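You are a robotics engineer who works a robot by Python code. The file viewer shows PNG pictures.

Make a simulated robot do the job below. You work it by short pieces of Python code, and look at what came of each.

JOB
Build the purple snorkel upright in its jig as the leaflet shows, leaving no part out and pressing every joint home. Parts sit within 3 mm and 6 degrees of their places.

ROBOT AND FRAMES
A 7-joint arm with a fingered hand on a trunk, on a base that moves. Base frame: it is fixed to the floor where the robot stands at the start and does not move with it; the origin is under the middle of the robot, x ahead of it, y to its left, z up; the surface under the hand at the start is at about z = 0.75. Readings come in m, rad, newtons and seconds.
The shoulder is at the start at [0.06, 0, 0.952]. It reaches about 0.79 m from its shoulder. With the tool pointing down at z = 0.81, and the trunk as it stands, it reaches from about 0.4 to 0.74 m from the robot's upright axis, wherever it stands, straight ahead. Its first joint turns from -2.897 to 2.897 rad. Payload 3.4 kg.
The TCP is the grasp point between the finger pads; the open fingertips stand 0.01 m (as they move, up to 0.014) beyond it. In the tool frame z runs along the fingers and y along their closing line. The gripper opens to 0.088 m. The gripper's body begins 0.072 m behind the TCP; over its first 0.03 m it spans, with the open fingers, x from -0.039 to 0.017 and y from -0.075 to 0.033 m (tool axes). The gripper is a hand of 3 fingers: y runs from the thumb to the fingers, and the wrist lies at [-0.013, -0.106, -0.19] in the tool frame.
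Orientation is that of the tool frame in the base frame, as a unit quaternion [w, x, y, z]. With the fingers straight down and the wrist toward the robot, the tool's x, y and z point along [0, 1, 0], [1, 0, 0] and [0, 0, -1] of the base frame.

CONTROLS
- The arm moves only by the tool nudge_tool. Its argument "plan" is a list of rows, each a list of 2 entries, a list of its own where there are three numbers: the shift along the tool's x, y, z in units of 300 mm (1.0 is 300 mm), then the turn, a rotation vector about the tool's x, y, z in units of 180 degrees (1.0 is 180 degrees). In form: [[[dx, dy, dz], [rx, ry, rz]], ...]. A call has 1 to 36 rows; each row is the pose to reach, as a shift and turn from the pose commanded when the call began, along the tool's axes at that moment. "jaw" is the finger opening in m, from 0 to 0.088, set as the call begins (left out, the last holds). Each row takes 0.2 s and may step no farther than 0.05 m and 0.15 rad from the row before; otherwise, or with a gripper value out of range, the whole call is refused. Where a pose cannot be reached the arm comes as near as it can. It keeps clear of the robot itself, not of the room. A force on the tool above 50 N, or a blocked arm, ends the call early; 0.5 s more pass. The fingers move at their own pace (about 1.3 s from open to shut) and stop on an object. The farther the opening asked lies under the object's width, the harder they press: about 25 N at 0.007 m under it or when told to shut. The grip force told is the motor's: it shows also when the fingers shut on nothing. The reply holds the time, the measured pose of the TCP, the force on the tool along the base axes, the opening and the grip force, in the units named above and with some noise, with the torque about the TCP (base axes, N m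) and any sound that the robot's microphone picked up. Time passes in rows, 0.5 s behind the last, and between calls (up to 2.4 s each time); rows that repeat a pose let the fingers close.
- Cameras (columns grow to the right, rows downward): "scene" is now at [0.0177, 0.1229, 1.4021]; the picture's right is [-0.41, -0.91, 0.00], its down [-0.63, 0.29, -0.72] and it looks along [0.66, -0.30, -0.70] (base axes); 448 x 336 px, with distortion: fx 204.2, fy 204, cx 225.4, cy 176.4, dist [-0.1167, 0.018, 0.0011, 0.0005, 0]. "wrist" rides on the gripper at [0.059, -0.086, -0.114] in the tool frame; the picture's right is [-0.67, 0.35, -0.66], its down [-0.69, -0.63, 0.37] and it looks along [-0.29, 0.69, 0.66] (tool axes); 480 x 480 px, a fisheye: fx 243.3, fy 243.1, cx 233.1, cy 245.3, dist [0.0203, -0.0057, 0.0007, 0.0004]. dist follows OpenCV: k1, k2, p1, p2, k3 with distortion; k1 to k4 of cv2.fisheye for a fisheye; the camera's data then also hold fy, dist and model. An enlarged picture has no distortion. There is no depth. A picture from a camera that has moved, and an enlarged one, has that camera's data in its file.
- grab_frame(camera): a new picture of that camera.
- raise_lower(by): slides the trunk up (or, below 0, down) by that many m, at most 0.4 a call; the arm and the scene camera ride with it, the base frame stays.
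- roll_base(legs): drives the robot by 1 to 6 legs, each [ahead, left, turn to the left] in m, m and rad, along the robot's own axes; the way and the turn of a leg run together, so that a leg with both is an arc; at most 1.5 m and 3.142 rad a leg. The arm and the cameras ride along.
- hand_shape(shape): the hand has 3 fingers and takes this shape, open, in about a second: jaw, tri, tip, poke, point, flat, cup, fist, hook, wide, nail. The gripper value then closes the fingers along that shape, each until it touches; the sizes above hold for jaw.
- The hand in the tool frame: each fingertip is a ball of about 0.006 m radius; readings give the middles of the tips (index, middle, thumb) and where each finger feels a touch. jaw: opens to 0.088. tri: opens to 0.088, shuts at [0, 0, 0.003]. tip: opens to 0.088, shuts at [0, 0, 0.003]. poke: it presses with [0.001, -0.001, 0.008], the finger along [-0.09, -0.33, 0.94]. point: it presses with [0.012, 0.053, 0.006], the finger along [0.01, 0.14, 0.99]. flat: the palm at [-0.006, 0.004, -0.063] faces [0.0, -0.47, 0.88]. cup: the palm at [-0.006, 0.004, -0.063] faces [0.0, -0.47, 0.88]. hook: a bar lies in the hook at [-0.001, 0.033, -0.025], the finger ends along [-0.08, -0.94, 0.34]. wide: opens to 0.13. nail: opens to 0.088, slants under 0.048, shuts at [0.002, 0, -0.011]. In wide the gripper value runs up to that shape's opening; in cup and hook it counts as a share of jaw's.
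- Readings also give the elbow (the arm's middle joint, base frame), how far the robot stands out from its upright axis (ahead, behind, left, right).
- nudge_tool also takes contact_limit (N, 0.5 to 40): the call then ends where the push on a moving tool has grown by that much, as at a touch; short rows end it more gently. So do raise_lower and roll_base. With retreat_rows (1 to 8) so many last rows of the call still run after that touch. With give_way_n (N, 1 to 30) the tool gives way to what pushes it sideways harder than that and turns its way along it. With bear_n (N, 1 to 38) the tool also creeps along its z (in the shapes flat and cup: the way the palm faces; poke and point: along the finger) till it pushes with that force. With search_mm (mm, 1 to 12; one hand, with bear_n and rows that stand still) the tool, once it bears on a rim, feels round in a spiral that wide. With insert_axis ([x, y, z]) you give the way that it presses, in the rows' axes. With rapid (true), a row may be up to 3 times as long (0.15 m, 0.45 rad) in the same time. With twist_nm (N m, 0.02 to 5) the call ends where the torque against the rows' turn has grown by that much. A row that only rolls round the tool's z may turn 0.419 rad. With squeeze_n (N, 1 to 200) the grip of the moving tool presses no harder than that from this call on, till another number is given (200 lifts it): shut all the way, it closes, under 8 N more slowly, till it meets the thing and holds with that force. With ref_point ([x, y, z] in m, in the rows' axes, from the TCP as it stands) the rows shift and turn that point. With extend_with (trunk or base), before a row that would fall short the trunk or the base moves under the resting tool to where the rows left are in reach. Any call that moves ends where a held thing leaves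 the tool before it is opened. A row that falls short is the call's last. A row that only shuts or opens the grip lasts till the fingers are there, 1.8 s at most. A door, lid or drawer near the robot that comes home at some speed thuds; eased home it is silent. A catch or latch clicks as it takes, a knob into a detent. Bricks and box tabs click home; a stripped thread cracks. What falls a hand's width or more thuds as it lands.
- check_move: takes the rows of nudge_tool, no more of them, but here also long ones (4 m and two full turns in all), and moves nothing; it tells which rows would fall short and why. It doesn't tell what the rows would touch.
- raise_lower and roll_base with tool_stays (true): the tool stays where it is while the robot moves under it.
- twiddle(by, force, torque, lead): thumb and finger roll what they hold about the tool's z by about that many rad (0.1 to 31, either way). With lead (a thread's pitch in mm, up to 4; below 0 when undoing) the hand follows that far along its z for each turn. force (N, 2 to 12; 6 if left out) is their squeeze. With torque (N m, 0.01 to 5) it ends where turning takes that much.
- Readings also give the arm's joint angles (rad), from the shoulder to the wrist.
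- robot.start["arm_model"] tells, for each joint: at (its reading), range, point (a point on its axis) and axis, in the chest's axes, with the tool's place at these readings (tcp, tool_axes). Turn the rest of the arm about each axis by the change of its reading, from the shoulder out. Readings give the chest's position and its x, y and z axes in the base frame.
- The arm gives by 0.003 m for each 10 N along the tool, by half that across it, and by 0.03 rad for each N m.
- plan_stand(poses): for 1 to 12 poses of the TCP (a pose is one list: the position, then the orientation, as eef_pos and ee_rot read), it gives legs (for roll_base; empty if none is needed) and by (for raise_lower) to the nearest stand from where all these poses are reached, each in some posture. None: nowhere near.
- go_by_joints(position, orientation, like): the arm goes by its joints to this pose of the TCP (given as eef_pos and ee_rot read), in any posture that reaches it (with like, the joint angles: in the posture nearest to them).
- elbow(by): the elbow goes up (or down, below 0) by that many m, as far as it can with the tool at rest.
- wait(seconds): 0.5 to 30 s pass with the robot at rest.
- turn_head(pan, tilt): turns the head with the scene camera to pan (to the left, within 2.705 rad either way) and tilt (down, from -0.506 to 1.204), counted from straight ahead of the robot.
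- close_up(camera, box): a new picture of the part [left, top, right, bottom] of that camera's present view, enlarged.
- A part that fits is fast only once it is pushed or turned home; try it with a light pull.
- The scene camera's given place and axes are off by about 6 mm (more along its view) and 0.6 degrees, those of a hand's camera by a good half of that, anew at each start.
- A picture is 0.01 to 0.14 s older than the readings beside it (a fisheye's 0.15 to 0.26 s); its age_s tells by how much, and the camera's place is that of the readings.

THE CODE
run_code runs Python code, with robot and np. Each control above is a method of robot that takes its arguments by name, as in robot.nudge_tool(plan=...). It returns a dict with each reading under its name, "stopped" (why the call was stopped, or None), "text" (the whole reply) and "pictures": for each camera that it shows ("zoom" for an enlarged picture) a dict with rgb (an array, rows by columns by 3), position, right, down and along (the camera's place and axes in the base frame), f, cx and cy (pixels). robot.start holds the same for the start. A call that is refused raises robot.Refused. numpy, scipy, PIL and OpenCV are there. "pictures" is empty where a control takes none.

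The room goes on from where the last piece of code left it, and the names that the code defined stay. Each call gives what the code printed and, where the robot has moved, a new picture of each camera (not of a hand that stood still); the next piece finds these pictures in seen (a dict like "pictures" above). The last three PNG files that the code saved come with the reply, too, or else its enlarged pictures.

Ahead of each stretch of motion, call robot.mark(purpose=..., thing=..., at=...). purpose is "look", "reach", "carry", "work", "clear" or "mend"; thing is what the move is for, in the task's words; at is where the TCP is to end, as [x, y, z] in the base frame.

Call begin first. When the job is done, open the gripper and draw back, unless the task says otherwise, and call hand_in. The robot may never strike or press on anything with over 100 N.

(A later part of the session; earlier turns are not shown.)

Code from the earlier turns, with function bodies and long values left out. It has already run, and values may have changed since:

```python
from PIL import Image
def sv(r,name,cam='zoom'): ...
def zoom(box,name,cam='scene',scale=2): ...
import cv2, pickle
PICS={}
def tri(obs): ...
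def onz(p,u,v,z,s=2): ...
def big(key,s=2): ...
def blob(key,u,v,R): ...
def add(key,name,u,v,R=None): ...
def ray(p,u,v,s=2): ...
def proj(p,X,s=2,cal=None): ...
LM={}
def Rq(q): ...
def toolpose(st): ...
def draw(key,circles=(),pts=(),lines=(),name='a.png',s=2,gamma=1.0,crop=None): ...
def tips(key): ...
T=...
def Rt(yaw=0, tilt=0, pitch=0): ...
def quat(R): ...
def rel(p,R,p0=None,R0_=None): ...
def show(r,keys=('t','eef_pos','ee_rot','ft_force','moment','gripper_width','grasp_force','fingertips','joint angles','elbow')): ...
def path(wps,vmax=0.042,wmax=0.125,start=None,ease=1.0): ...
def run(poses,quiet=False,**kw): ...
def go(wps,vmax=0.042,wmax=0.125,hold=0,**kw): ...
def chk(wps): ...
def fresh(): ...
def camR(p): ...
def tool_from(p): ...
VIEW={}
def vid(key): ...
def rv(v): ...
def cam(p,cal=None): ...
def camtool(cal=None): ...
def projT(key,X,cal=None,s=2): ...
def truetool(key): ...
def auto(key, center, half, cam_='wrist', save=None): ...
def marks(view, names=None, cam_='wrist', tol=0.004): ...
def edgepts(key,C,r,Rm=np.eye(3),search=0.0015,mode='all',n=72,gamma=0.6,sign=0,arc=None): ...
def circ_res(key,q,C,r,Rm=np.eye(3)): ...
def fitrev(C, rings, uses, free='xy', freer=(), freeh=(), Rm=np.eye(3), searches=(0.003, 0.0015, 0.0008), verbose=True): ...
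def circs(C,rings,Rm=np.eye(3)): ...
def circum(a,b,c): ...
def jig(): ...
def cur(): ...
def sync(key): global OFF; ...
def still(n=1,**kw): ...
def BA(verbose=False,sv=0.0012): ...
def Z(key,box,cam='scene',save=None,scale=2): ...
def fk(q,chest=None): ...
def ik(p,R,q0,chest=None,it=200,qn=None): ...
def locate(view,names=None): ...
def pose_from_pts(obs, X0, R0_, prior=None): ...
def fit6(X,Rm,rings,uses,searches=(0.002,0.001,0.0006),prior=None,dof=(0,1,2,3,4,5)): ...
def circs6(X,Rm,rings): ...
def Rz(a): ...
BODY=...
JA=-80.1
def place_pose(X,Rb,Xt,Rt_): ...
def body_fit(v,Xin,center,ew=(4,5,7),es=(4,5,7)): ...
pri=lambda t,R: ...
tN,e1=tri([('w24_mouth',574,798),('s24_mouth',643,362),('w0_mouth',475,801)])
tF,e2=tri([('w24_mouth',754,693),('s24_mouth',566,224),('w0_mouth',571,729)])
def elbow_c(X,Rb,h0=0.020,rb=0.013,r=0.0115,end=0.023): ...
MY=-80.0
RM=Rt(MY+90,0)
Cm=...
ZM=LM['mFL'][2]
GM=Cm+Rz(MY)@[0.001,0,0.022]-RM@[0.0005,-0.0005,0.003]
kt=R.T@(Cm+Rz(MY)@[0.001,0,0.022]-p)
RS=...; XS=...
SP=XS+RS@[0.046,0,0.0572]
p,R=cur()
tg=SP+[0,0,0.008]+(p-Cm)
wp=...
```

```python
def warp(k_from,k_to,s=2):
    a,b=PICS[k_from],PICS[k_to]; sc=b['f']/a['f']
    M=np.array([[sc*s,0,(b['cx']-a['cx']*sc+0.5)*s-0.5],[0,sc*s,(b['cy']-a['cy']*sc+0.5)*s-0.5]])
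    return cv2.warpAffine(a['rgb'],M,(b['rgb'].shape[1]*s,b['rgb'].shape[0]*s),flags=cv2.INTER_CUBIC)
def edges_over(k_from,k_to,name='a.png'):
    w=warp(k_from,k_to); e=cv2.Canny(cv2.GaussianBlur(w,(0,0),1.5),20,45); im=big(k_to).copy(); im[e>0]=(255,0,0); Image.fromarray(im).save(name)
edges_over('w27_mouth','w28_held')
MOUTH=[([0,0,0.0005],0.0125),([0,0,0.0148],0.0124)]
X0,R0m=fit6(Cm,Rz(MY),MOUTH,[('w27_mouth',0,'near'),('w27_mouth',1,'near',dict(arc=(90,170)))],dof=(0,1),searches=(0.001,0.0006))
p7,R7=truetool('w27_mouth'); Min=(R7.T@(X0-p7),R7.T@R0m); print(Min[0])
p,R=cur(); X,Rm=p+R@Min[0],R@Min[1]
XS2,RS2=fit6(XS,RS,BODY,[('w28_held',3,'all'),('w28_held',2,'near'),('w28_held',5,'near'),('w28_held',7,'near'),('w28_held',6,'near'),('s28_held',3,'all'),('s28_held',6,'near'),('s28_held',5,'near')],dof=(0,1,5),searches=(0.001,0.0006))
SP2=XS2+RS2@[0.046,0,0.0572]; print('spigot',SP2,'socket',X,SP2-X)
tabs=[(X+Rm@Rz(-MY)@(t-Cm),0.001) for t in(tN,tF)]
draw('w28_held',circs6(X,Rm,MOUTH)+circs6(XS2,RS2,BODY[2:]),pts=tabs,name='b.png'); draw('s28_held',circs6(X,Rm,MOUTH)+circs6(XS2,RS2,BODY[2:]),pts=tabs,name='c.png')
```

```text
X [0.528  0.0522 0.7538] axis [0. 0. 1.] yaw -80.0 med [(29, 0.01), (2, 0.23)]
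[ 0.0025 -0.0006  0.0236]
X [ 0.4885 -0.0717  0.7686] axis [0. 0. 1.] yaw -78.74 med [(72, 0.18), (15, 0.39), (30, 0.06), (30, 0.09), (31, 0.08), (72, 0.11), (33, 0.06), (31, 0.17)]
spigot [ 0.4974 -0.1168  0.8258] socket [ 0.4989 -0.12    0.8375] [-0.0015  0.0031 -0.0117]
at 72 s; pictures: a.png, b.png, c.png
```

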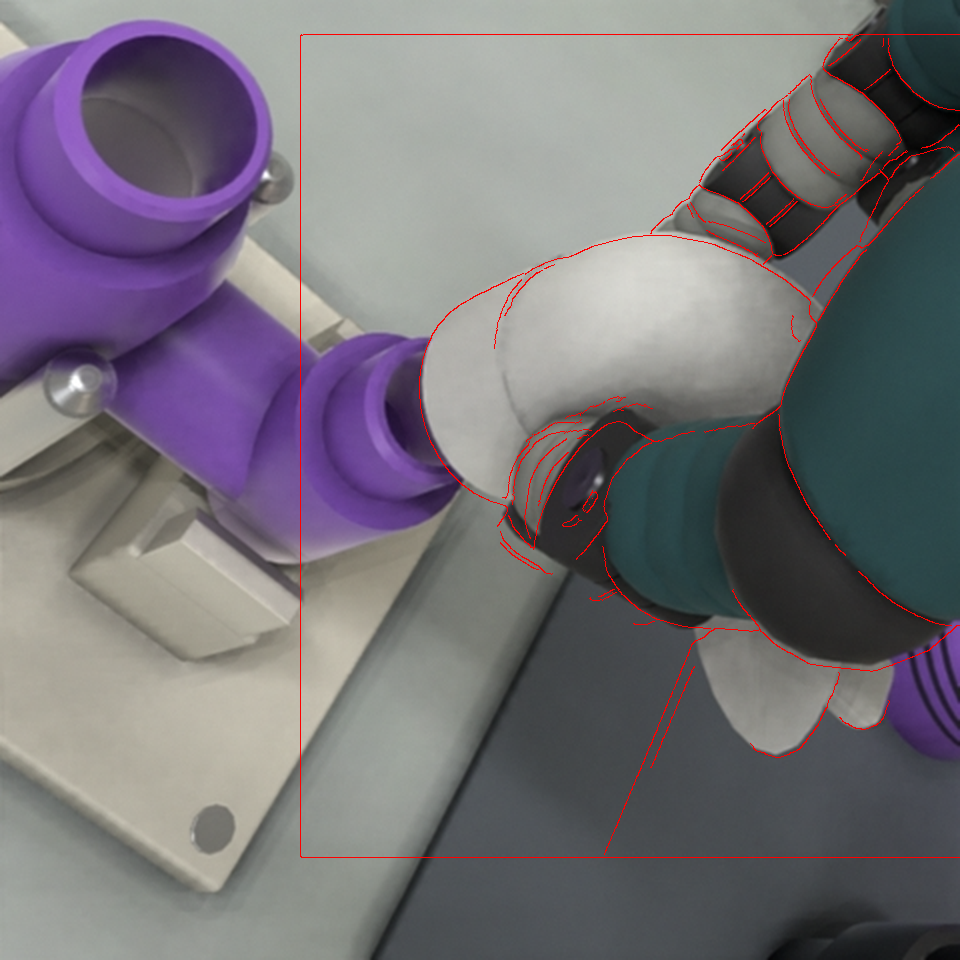

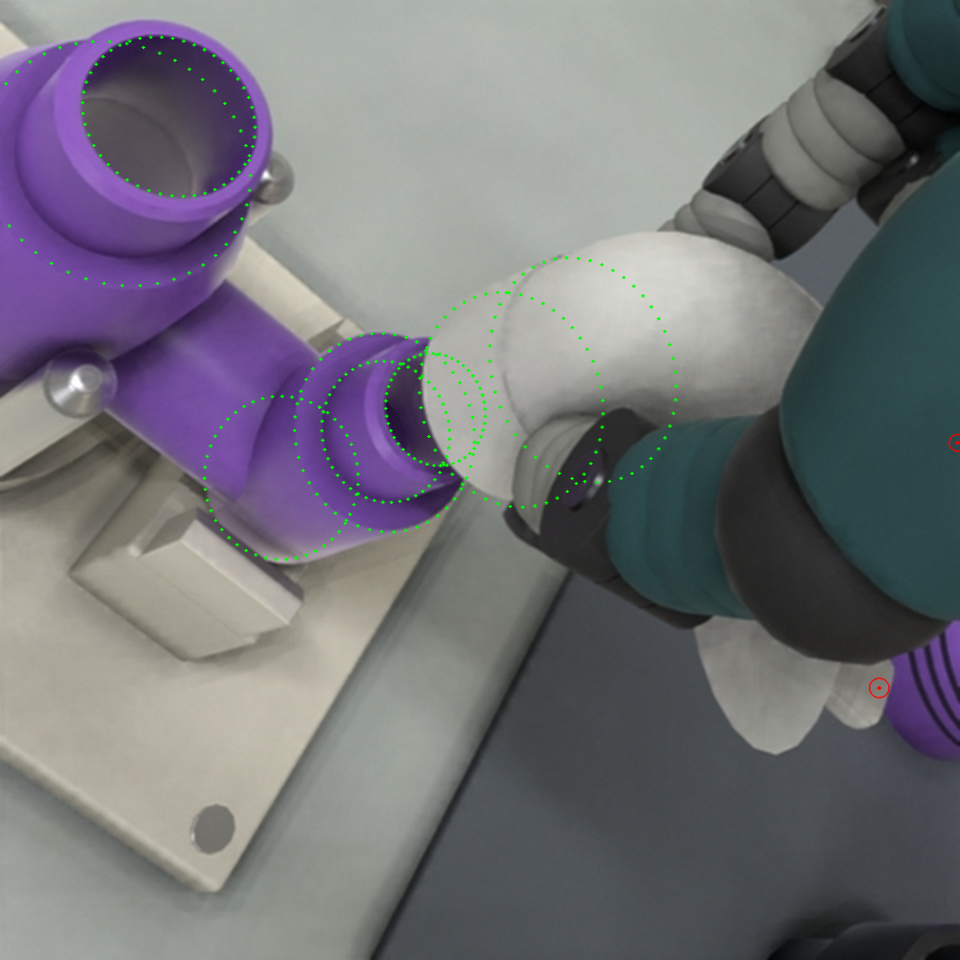

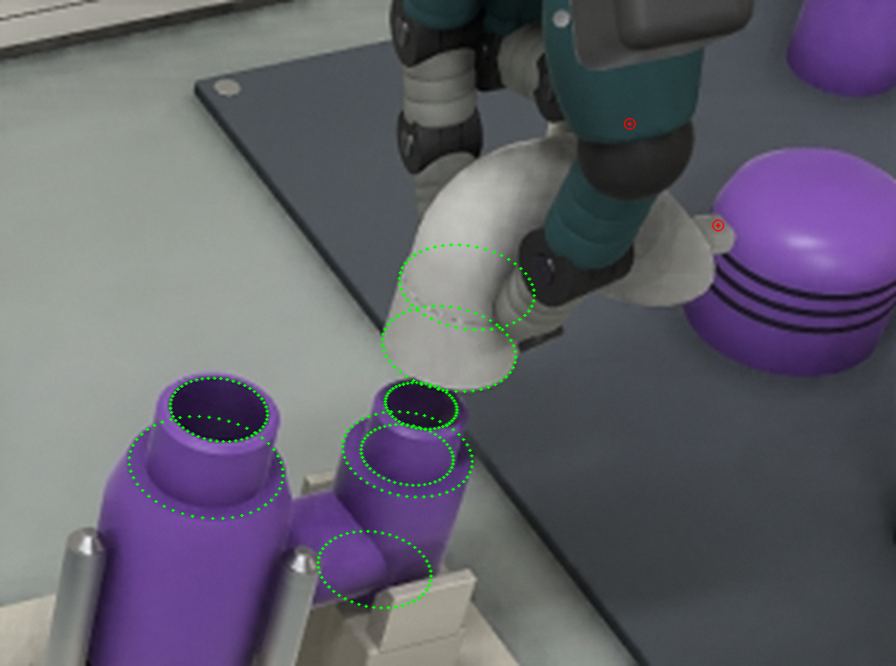

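```python
X=X+[0.0003,0.0001,0]
p1,Rn=place_pose(X,Rz(-81.5),[SP2[0],SP2[1],X[2]-0.004],Rz(-79.5))
ps=[(p1+[0,0,z],Rn) for z in (0,-0.004,-0.008,-0.012,-0.016,-0.020,-0.0225)]
r=run(ps,contact_limit=7)
def look_top(v,center,half=0.05,names=('sFL','sNL','sNR','mFR','mFL','mNR','tFL','tNL')):
    locate('w'+v,list(names)); auto(f'w{v}_held',center,half); auto(f's{v}_held',center,max(half*1.2,0.055),cam_='scene'); VIEW['s'+v]=VIEW[SV]
SV='s21'
look_top('29',SP2+[0,-0.005,0.0]); p,R=cur(); Xn=p+R@Min[0]; print('socket - seat',Xn-(SP2-[0,0,0.012]))
draw('w29_held',circs6(SP2-[0,0,0.012],np.eye(3),MOUTH),name='a.png'); draw('s29_held',circs6(SP2-[0,0,0.012],np.eye(3),MOUTH),name='b.png')
```

```text
t: 73.4
eef_pos: [0.4975, -0.1189, 0.8439]
ee_rot: [-0.001, 0.628, 0.778, 0.0]
ft_force: [-1.0, 0.5, -0.2]
moment: [0.02, -0.01, -0.02]
gripper_width: 0.0197
grasp_force: 10.2
fingertips: [[0.0005, 0.0141, 0.0029], [-0.0078, -0.003, -0.0489], [-0.0001, -0.0166, 0.0026]]
touch: [[-0.0002, 0.0105, 0.0028], -, [-0.0007, -0.0126, 0.0025]]
joint angles: [0.525, 0.105, 0.103, 1.717, 0.489, 0.838, -0.878]
elbow: [0.1148, -0.0288, 1.0778]
joints allow a turn about the tool's z of: [2.618, -1.571]
stopped in row 7: the force on the tool changed by as much as was asked; the commanded pose now lies on the row's line, as far along as the tool got
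rows 7 err mm [0.0174 1.0568 9.2   ] deg [-0.0184  0.1595  0.0398]
[('sNR', [-0.1, 0.3], 0.95), ('mFR', [1.6, 1.0], 0.93), ('mFL', [1.5, 2.1], 0.82), ('tFL', [0.4, -1.9], 0.92), ('tNL', [-0.2, -1.6], 0.91)]
cost 81.2 rms 0.39 cam in tool [ 0.0542 -0.083  -0.1126] jig [ 0.4886 -0.0717  0.758 ] -80.08698444285743 mat 0.7539
OFF mm [ 0.354  -0.467  -1.0196] rot diff deg [ 0.0059 -0.0575 -0.0876]
socket - seat [-0.0007 -0.0002  0.0055]
at 73 s; pictures: scene, wrist, a.png, b.png
```

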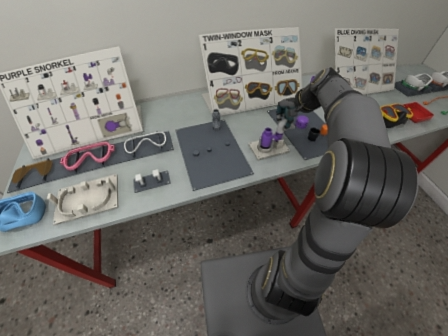

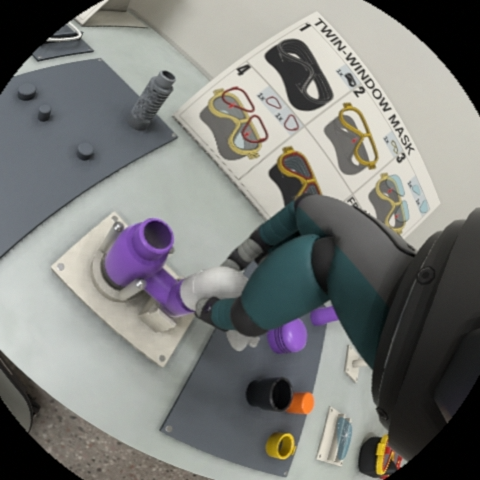

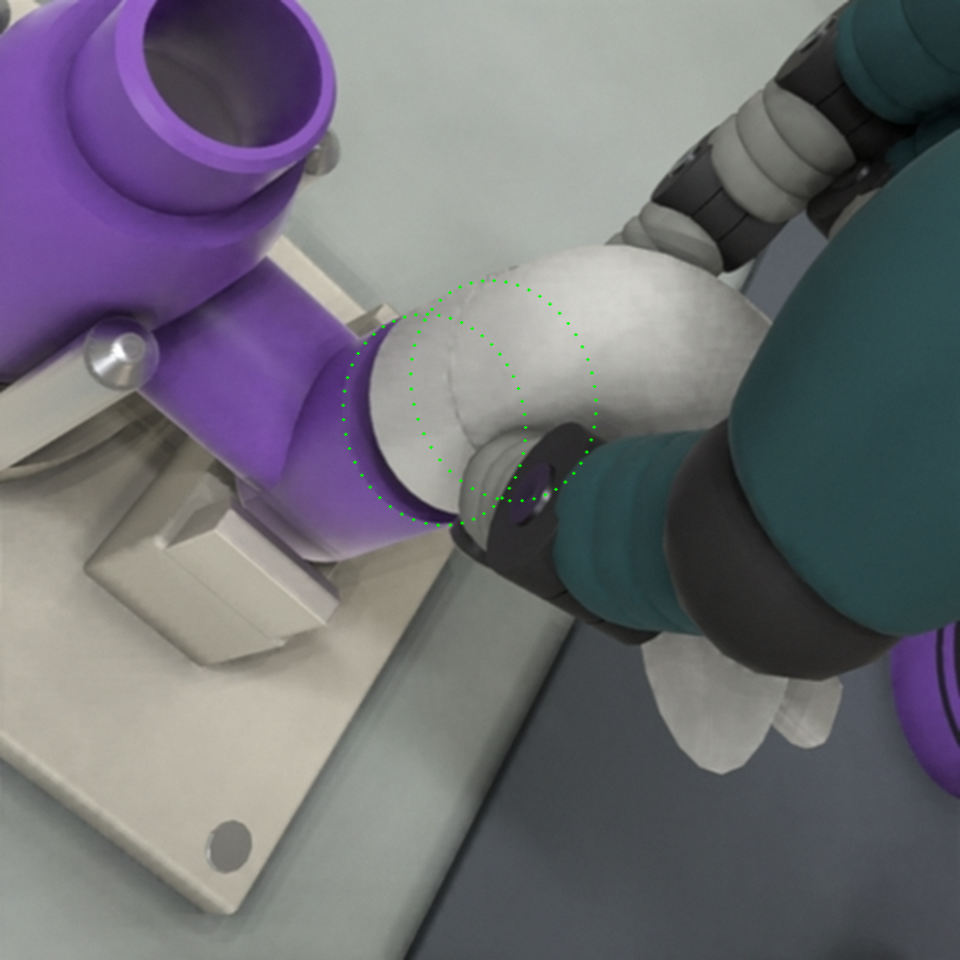

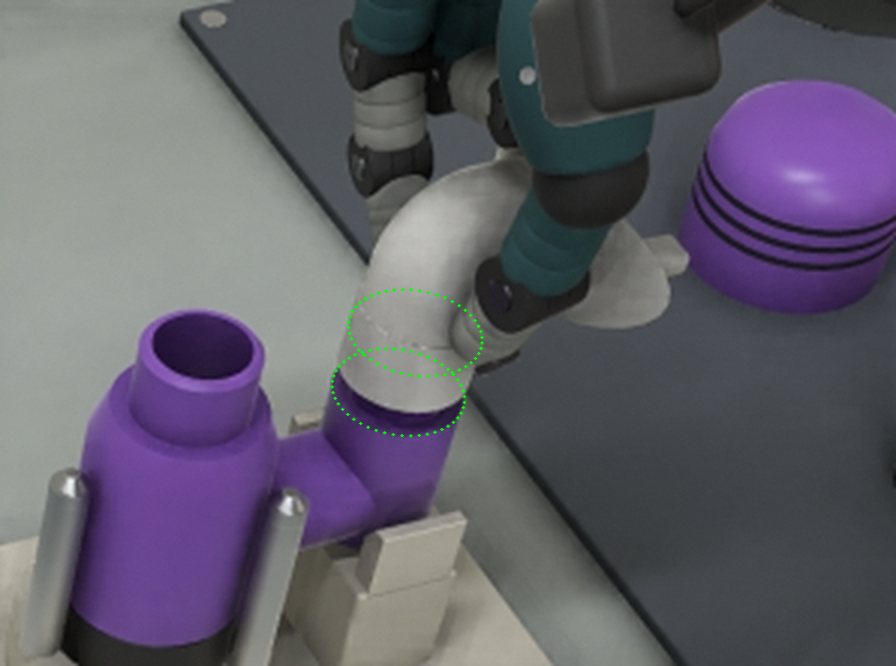

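```python
p,R=cur()
robot.mark(purpose='work',thing='white mouthpiece',at=list(map(float,p-[0,0,0.0055])))
ps=[(p+[0.0003,0,z],R) for z in (-0.002,-0.004,-0.0055,-0.007,-0.0085,-0.0085)]
r=run(ps,contact_limit=15)
look_top('30',SP2+[0,-0.005,0.0]); p,R=cur(); Xn=p+R@Min[0]; print('socket - seat',Xn-(SP2-[0,0,0.012]))
draw('w30_held',circs6(SP2-[0,0,0.012],np.eye(3),MOUTH),name='a.png'); draw('s30_held',circs6(SP2-[0,0,0.012],np.eye(3),MOUTH),name='b.png')
```

```text
t: 74.8
eef_pos: [0.4987, -0.1188, 0.8408]
ee_rot: [0.002, 0.629, 0.778, 0.0]
ft_force: [-0.5, -0.3, 9.6]
moment: [0.01, 0.01, -0.03]
gripper_width: 0.02
grasp_force: 10.1
fingertips: [[0.0003, 0.0128, 0.0027], [-0.0078, -0.003, -0.0489], [-0.0001, -0.0166, 0.0026]]
touch: [[0.0003, 0.0104, 0.0023], -, [0.0001, -0.013, 0.0023]]
joint angles: [0.524, 0.108, 0.103, 1.726, 0.494, 0.824, -0.887]
elbow: [0.1171, -0.0279, 1.0791]
joints allow a turn about the tool's z of: [2.618, -1.571]
rows 6 err mm [0.9 0.1 5.4] deg [-0.2159 -0.2674 -0.0891]
[('sNR', [0.8, 0.4], 0.96), ('mFR', [1.1, 0.9], 0.93), ('mFL', [0.7, 1.2], 0.82), ('tFL', [1.4, 0.0], 0.92), ('tNL', [1.1, 0.2], 0.91)]
cost 82.4 rms 0.39 cam in tool [ 0.0542 -0.083  -0.1126] jig [ 0.4886 -0.0717  0.758 ] -80.08906995077885 mat 0.754
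OFF mm [-0.6305 -0.4647 -0.2236] rot diff deg [ 0.0795 -0.0283  0.0129]
socket - seat [-0.0004 -0.0002  0.0032]
at 75 s; pictures: scene, wrist, a.png, b.png
```

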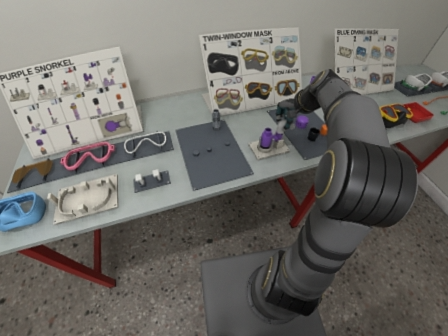

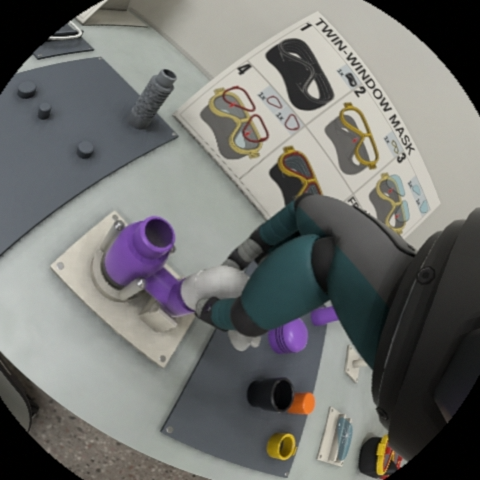

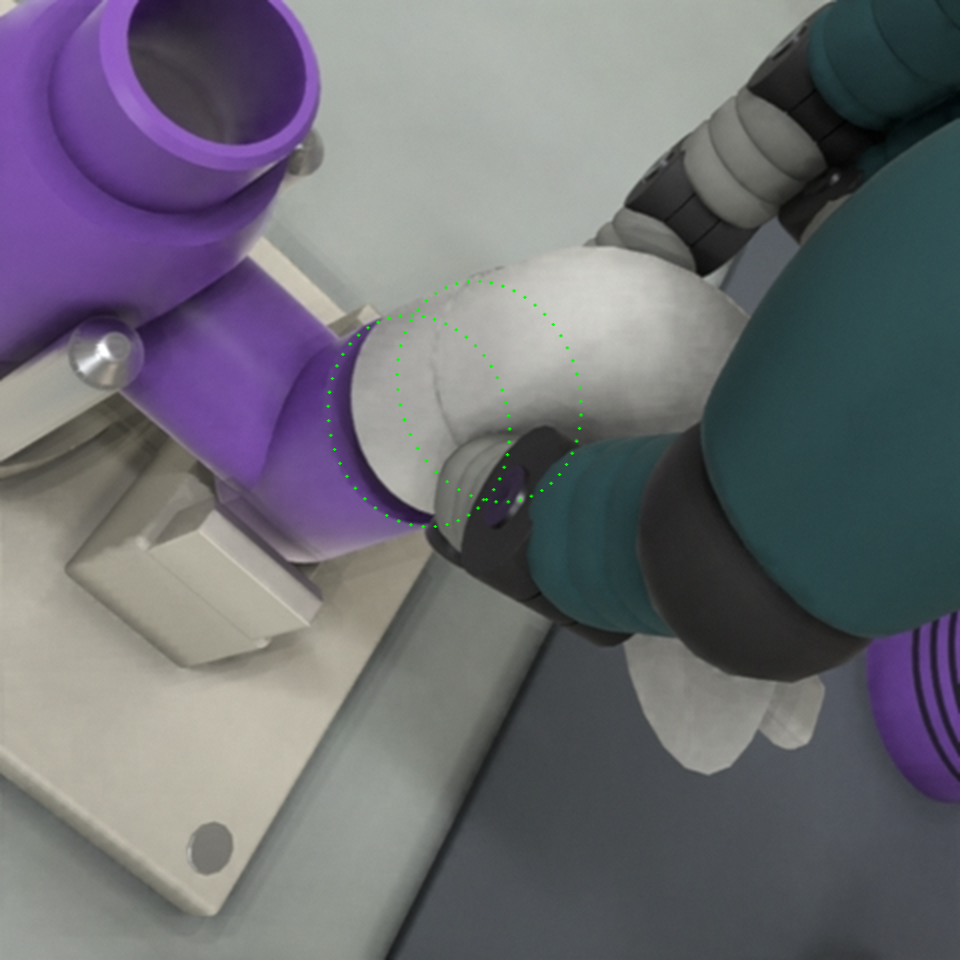

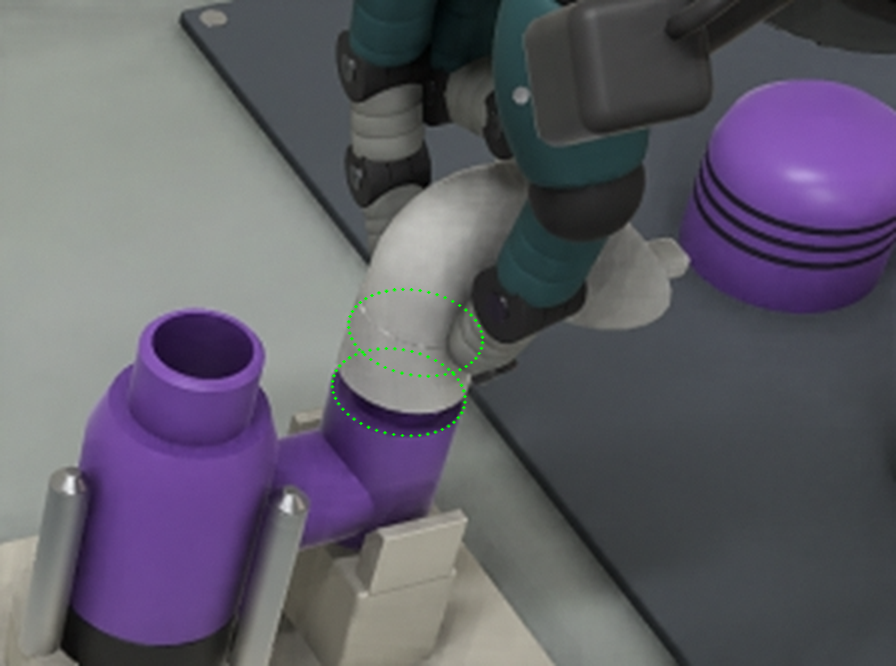

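```python
p,R=cur()
ps=[(p,R)]*2+[(p+[0,0,z],R) for z in (-0.002,-0.004,-0.006,-0.008,-0.008)]
r=run(ps,contact_limit=15,squeeze_n=25,jaw=0.0)
look_top('31',SP2+[0,-0.005,0.0]); p,R=cur(); Xn=p+R@Min[0]; print('socket - seat',Xn-(SP2-[0,0,0.012]))
draw('w31_held',circs6(SP2-[0,0,0.012],np.eye(3),MOUTH),name='a.png'); draw('s31_held',circs6(SP2-[0,0,0.012],np.eye(3),MOUTH),name='b.png')
```

```text
t: 76.7
eef_pos: [0.4978, -0.1178, 0.8376]
ee_rot: [0.004, 0.629, 0.777, 0.002]
ft_force: [-0.4, -1.0, 17.6]
moment: [-0.01, -0.03, -0.03]
gripper_width: 0.0177
grasp_force: 24.7
fingertips: [[0.0, 0.0141, 0.0029], [-0.0068, -0.0018, -0.049], [-0.0002, -0.0149, 0.0026]]
touch: [[0.0001, 0.0106, 0.0033], -, [-0.0004, -0.0119, 0.0017]]
joint angles: [0.524, 0.106, 0.103, 1.74, 0.499, 0.81, -0.894]
elbow: [0.112, -0.0309, 1.0767]
joints allow a turn about the tool's z of: [2.618, -1.571]
rows 7 err mm [-0.9  1.   4.8] deg [ 0.0341 -0.3226 -0.0716]
[('sNL', [0.1, 1.5], 0.8), ('sNR', [-0.2, 1.6], 0.96), ('mFR', [-0.0, 1.1], 0.94), ('mFL', [0.1, 1.0], 0.82), ('tFL', [-0.6, 1.7], 0.92), ('tNL', [-0.5, 2.0], 0.91)]
cost 85.0 rms 0.39 cam in tool [ 0.0542 -0.083  -0.1126] jig [ 0.4886 -0.0716  0.7581] -80.09028846221909 mat 0.7541
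OFF mm [ 0.0298 -1.3449  0.1888] rot diff deg [-0.0717  0.0352  0.027 ]
socket - seat [-0.0005 -0.      0.0004]
at 77 s; pictures: scene, wrist, a.png, b.png
```

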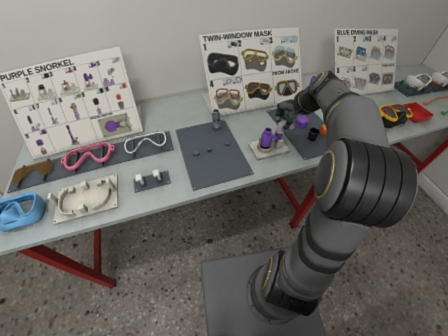

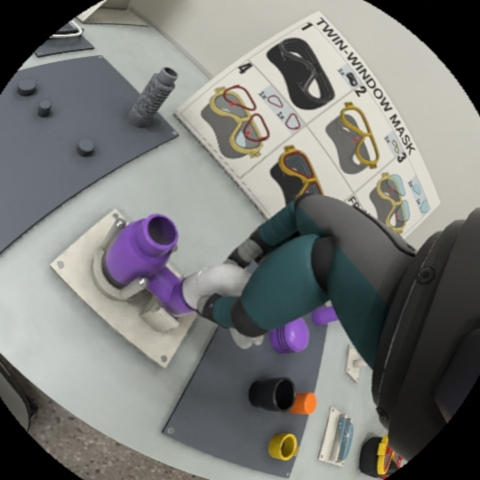

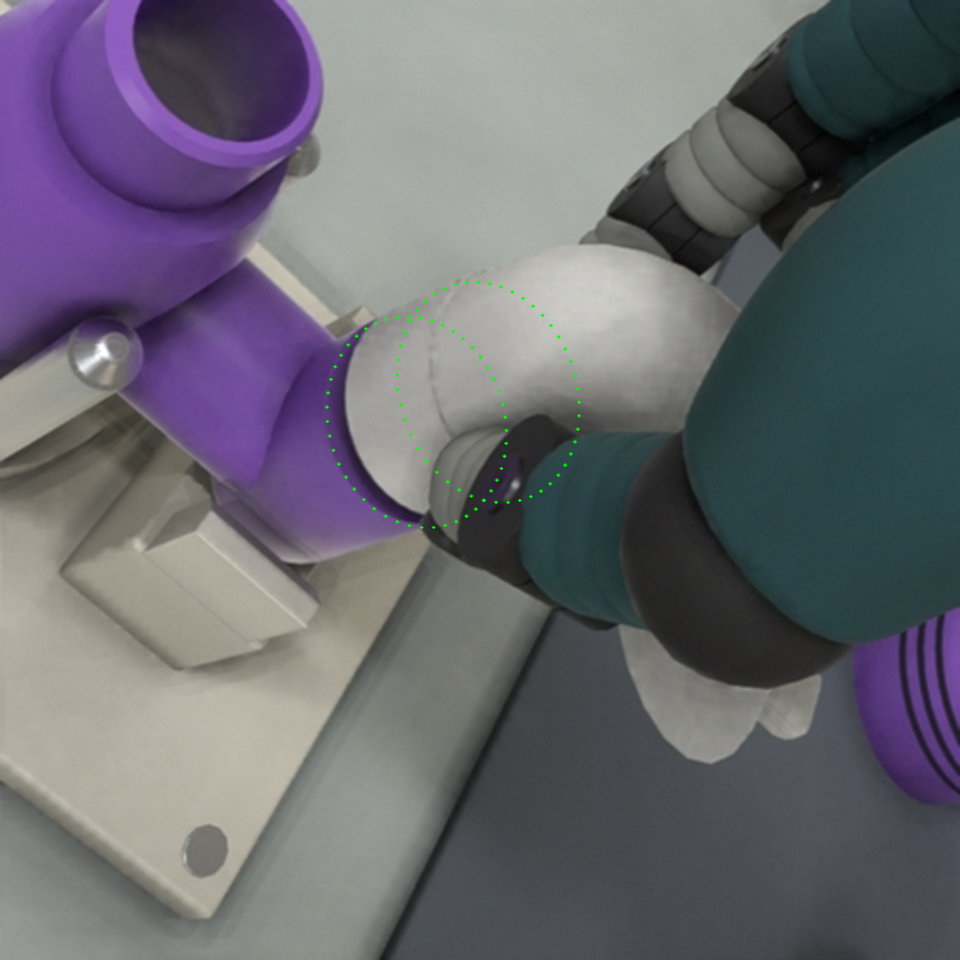

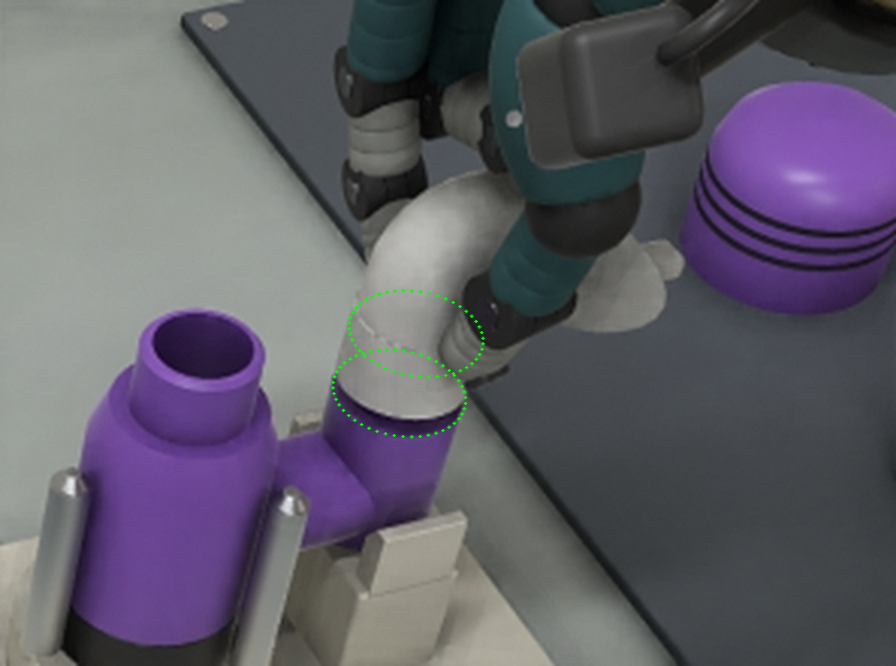

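```python
p,R=cur()
ps=[(p+[0,0,z],R) for z in (-0.002,-0.004,-0.006,-0.008,-0.008)]
r=run(ps,contact_limit=11)
look_top('32',SP2+[0,-0.005,0.0]); p,R=cur(); Xn=p+R@Min[0]; print('socket - seat',Xn-(SP2-[0,0,0.012]))
draw('w32_held',circs6(SP2-[0,0,0.012],np.eye(3),MOUTH),name='a.png'); draw('s32_held',circs6(SP2-[0,0,0.012],np.eye(3),MOUTH),name='b.png')
```

```text
t: 77.8
eef_pos: [0.497, -0.1192, 0.8331]
ee_rot: [0.004, 0.629, 0.777, 0.002]
ft_force: [-2.1, -0.9, 24.3]
moment: [0.03, 0.0, 0.01]
gripper_width: 0.0177
grasp_force: 24.6
fingertips: [[0.0, 0.0141, 0.0029], [-0.0068, -0.0018, -0.049], [-0.0002, -0.0149, 0.0026]]
touch: [[0.0003, 0.0115, 0.003], -, [0.0002, -0.0119, 0.0017]]
joint angles: [0.525, 0.112, 0.105, 1.751, 0.508, 0.796, -0.906]
elbow: [0.1158, -0.0276, 1.0769]
joints allow a turn about the tool's z of: [2.618, -1.571]
heard: snap
rows 5 err mm [-0.8 -1.4  3.5] deg [0. 0. 0.]
[('sNL', [-0.5, -0.5], 0.81), ('sNR', [-0.7, -0.4], 0.95), ('mFR', [-1.0, -0.8], 0.94), ('mFL', [-1.0, -1.1], 0.82), ('tFL', [-0.8, -0.1], 0.92), ('tNL', [-0.7, -0.2], 0.9)]
cost 86.5 rms 0.4 cam in tool [ 0.0542 -0.083  -0.1126] jig [ 0.4886 -0.0716  0.7581] -80.08936667777913 mat 0.754
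OFF mm [0.5004 0.4202 0.2092] rot diff deg [-0.0254 -0.0114  0.0283]
socket - seat [-0.0008  0.0003 -0.0041]
at 78 s; pictures: scene, wrist, a.png, b.png
```

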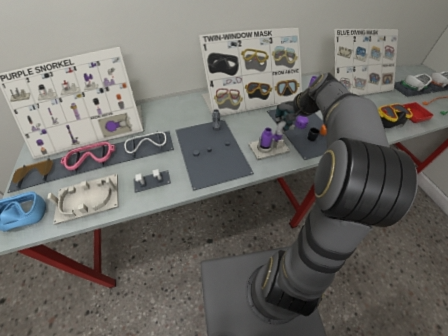

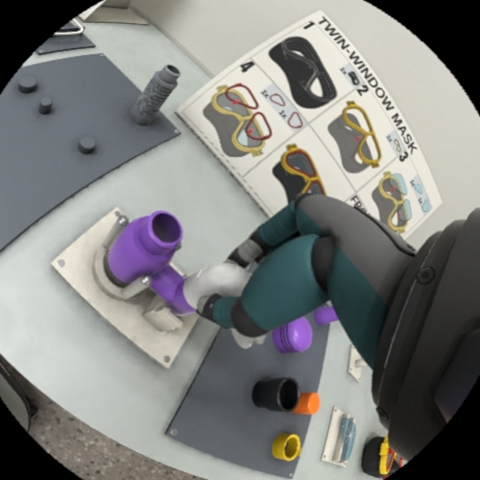

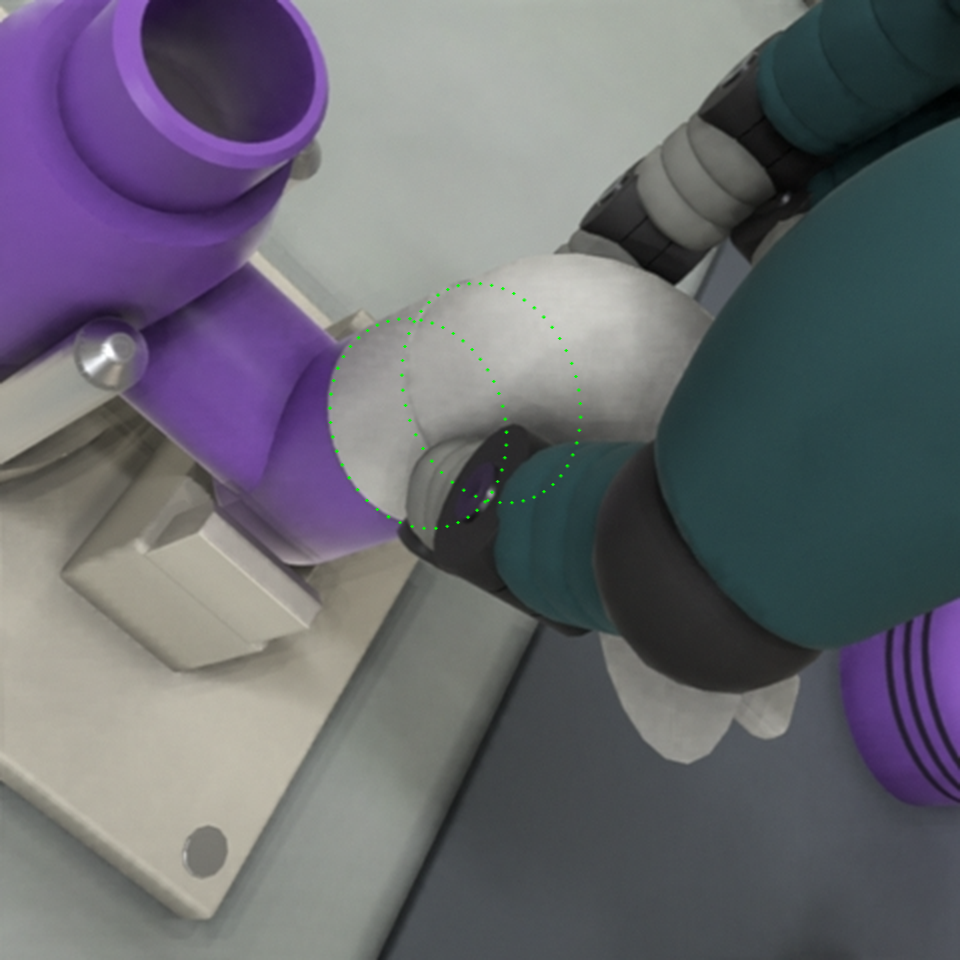

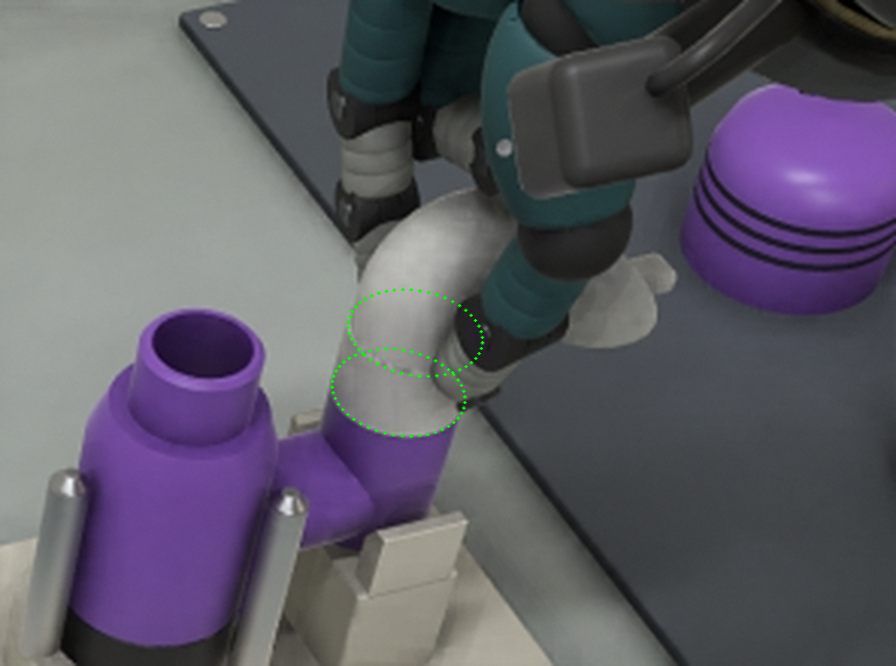

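```python
ZM=LM['mFL'][2]
X,e=tri(T['hose']); print(X,e)
auto('w32_hose',[X[0],X[1],0.795],0.05); auto('s32_hose',[X[0],X[1],0.795],0.055,cam_='scene')
HR=[[0.0005,0.0148],[0.0645,0.0145],[0.0645,0.0102],[0.0786,0.008]]
ks=('w32_hose','s32_hose','w0_mouth','s2_mouth','w1_left')
CH,HR,_=fitrev([X[0],X[1],ZM],HR,[(k,i,m) for k in ks for i,m in((0,'near'),(1,'near'),(2,'near'),(3,'all'))],free='xy',freer=(0,1,2,3),freeh=(1,2,3),searches=(0.002,0.001,0.0007))
draw('w32_hose',circs(CH,HR),name='a.png'); draw('s32_hose',circs(CH,HR),name='b.png')
```

```text
[0.6197 0.0779 0.8329] [0.64, 0.64]
C [0.6202 0.0781 0.754 ] rings [[0.5, 15.9], [65.6, 15.2], [65.5, 10.4], [79.6, 8.3]] axis [0. 0. 1.] med mm [(26, 0.23), (31, 0.06), (32, 0.07), (72, 0.07), (24, 0.24), (30, 0.11), (32, 0.12), (72, 0.11), (27, 0.29), (29, 0.08), (32, 0.01), (72, 0.1), (31, 0.41), (23, 0.25), (32, 0.12), (72, 0.11), (31, 0.4), (29, 0.6), (31, 0.2), (72, 0.18)]
at 78 s; pictures: a.png, b.png
```

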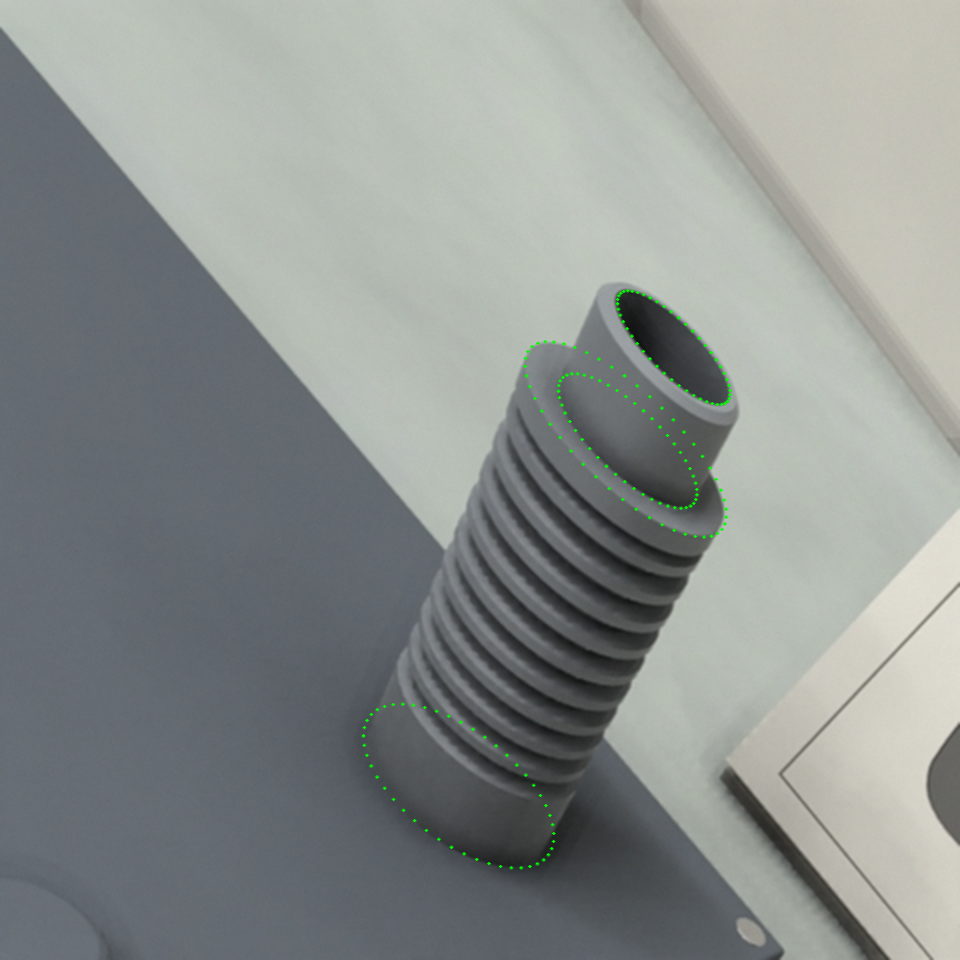

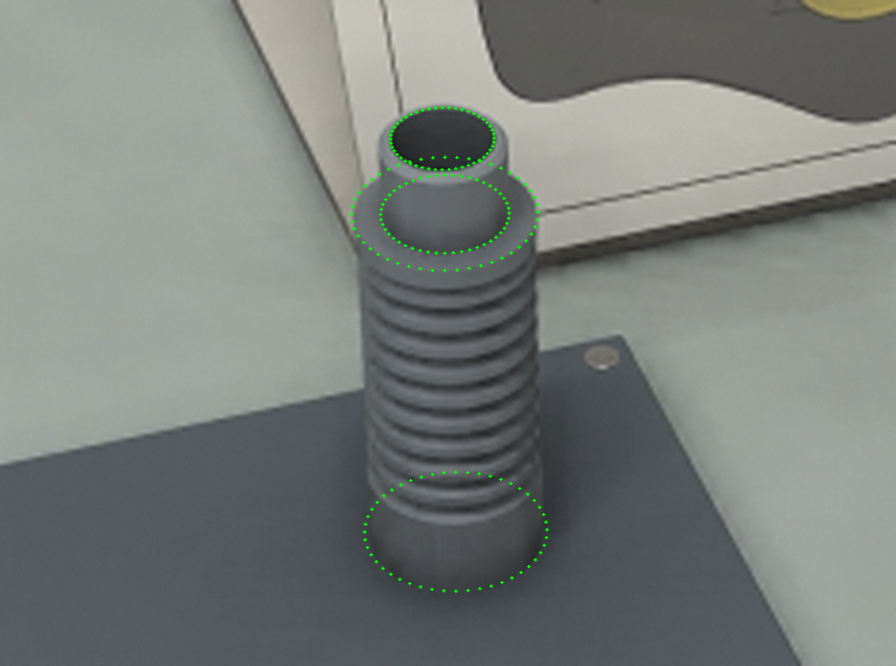

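```python
p,R=cur()
robot.mark(purpose='clear',thing='white mouthpiece',at=list(map(float,p+[0,0,0.05])))
r=run([(p+[0,0,0.005],R),(p+[0,0,0.0095],R)],quiet=True); print(r['ft_force'])
p,R=cur(); r=run([(p,R)],jaw=0.038,quiet=True); print(r['gripper_width'],r['ft_force'],r.get('touch'))
RH=Rt(8,0); GH=CH+[0,0,0.0725]-RH@[0.0005,-0.0008,0.003]
robot.mark(purpose='reach',thing='grey hose',at=list(map(float,GH)))
p,R=cur()
r=go([(p+[0,0,0.028],R),(p+[0.012,0.02,0.055],R),(GH+[-0.02,-0.03,0.062],RH),(GH+[0,0.003,0.035],RH)],hold=2)
locate('w33')
auto('w33_hose',CH+[0,0,0.05],0.045); auto('w33_jig',SP2+[0,0,0.0],0.06,save='b.png'); auto('s33_jig',SP2+[0,0,0.0],0.06,cam_='scene',save='c.png'); VIEW['s33']=VIEW[SV]
CH2,_,_=fitrev(CH,HR,[('w33_hose',1,'near'),('w33_hose',2,'near'),('w33_hose',3,'all')],free='xy',searches=(0.001,0.0007))
draw('w33_hose',circs(CH2,HR),name='a.png')
```

```text
[-1.1, 0.2, 9.5]
0.0377 [-0.9, 0.0, 1.6] [None, [-0.008, 0.0014, -0.0205], None]
t: 83.5
eef_pos: [0.6215, 0.0813, 0.8582]
ee_rot: [-0.001, 0.653, 0.757, -0.002]
ft_force: [0.3, 0.1, -0.5]
mean force: [0.21, 0.18, -0.08]
moment: [-0.05, 0.01, 0.02]
gripper_width: 0.0381
grasp_force: 0.1
fingertips: [[0.0009, 0.0233, 0.0031], [-0.0081, -0.0025, -0.0386], [0.0008, -0.0258, 0.0024]]
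joint angles: [-0.007, 0.478, 0.161, 1.175, -0.08, 0.855, 0.014]
elbow: [0.2109, 0.0044, 1.0414]
joints allow a turn about the tool's z of: [1.222, -0.873]
rows 11 err mm [ 0.9849  0.9926 -6.1274] deg [-0.0978  0.2369  0.4369]
[('mFL', [1.3, 0.4], 0.91), ('rFL', [1.0, -0.8], 0.82), ('sFL', [0.6, -0.7], 0.95), ('uF', [1.2, 0.6], 0.91)]
cost 87.8 rms 0.39 cam in tool [ 0.0542 -0.083  -0.1126] jig [ 0.4886 -0.0717  0.7581] -80.09207162066608 mat 0.754
OFF mm [-0.6558  0.2019 -0.8052] rot diff deg [ 0.0125  0.2246 -0.0475]
C [0.6203 0.0783 0.754 ] rings [[0.5, 15.9], [65.6, 15.2], [65.5, 10.4], [79.6, 8.3]] axis [0. 0. 1.] med mm [(27, 0.13), (29, 0.06), (71, 0.07)]
at 84 s; pictures: scene, wrist, b.png, c.png, a.png
```

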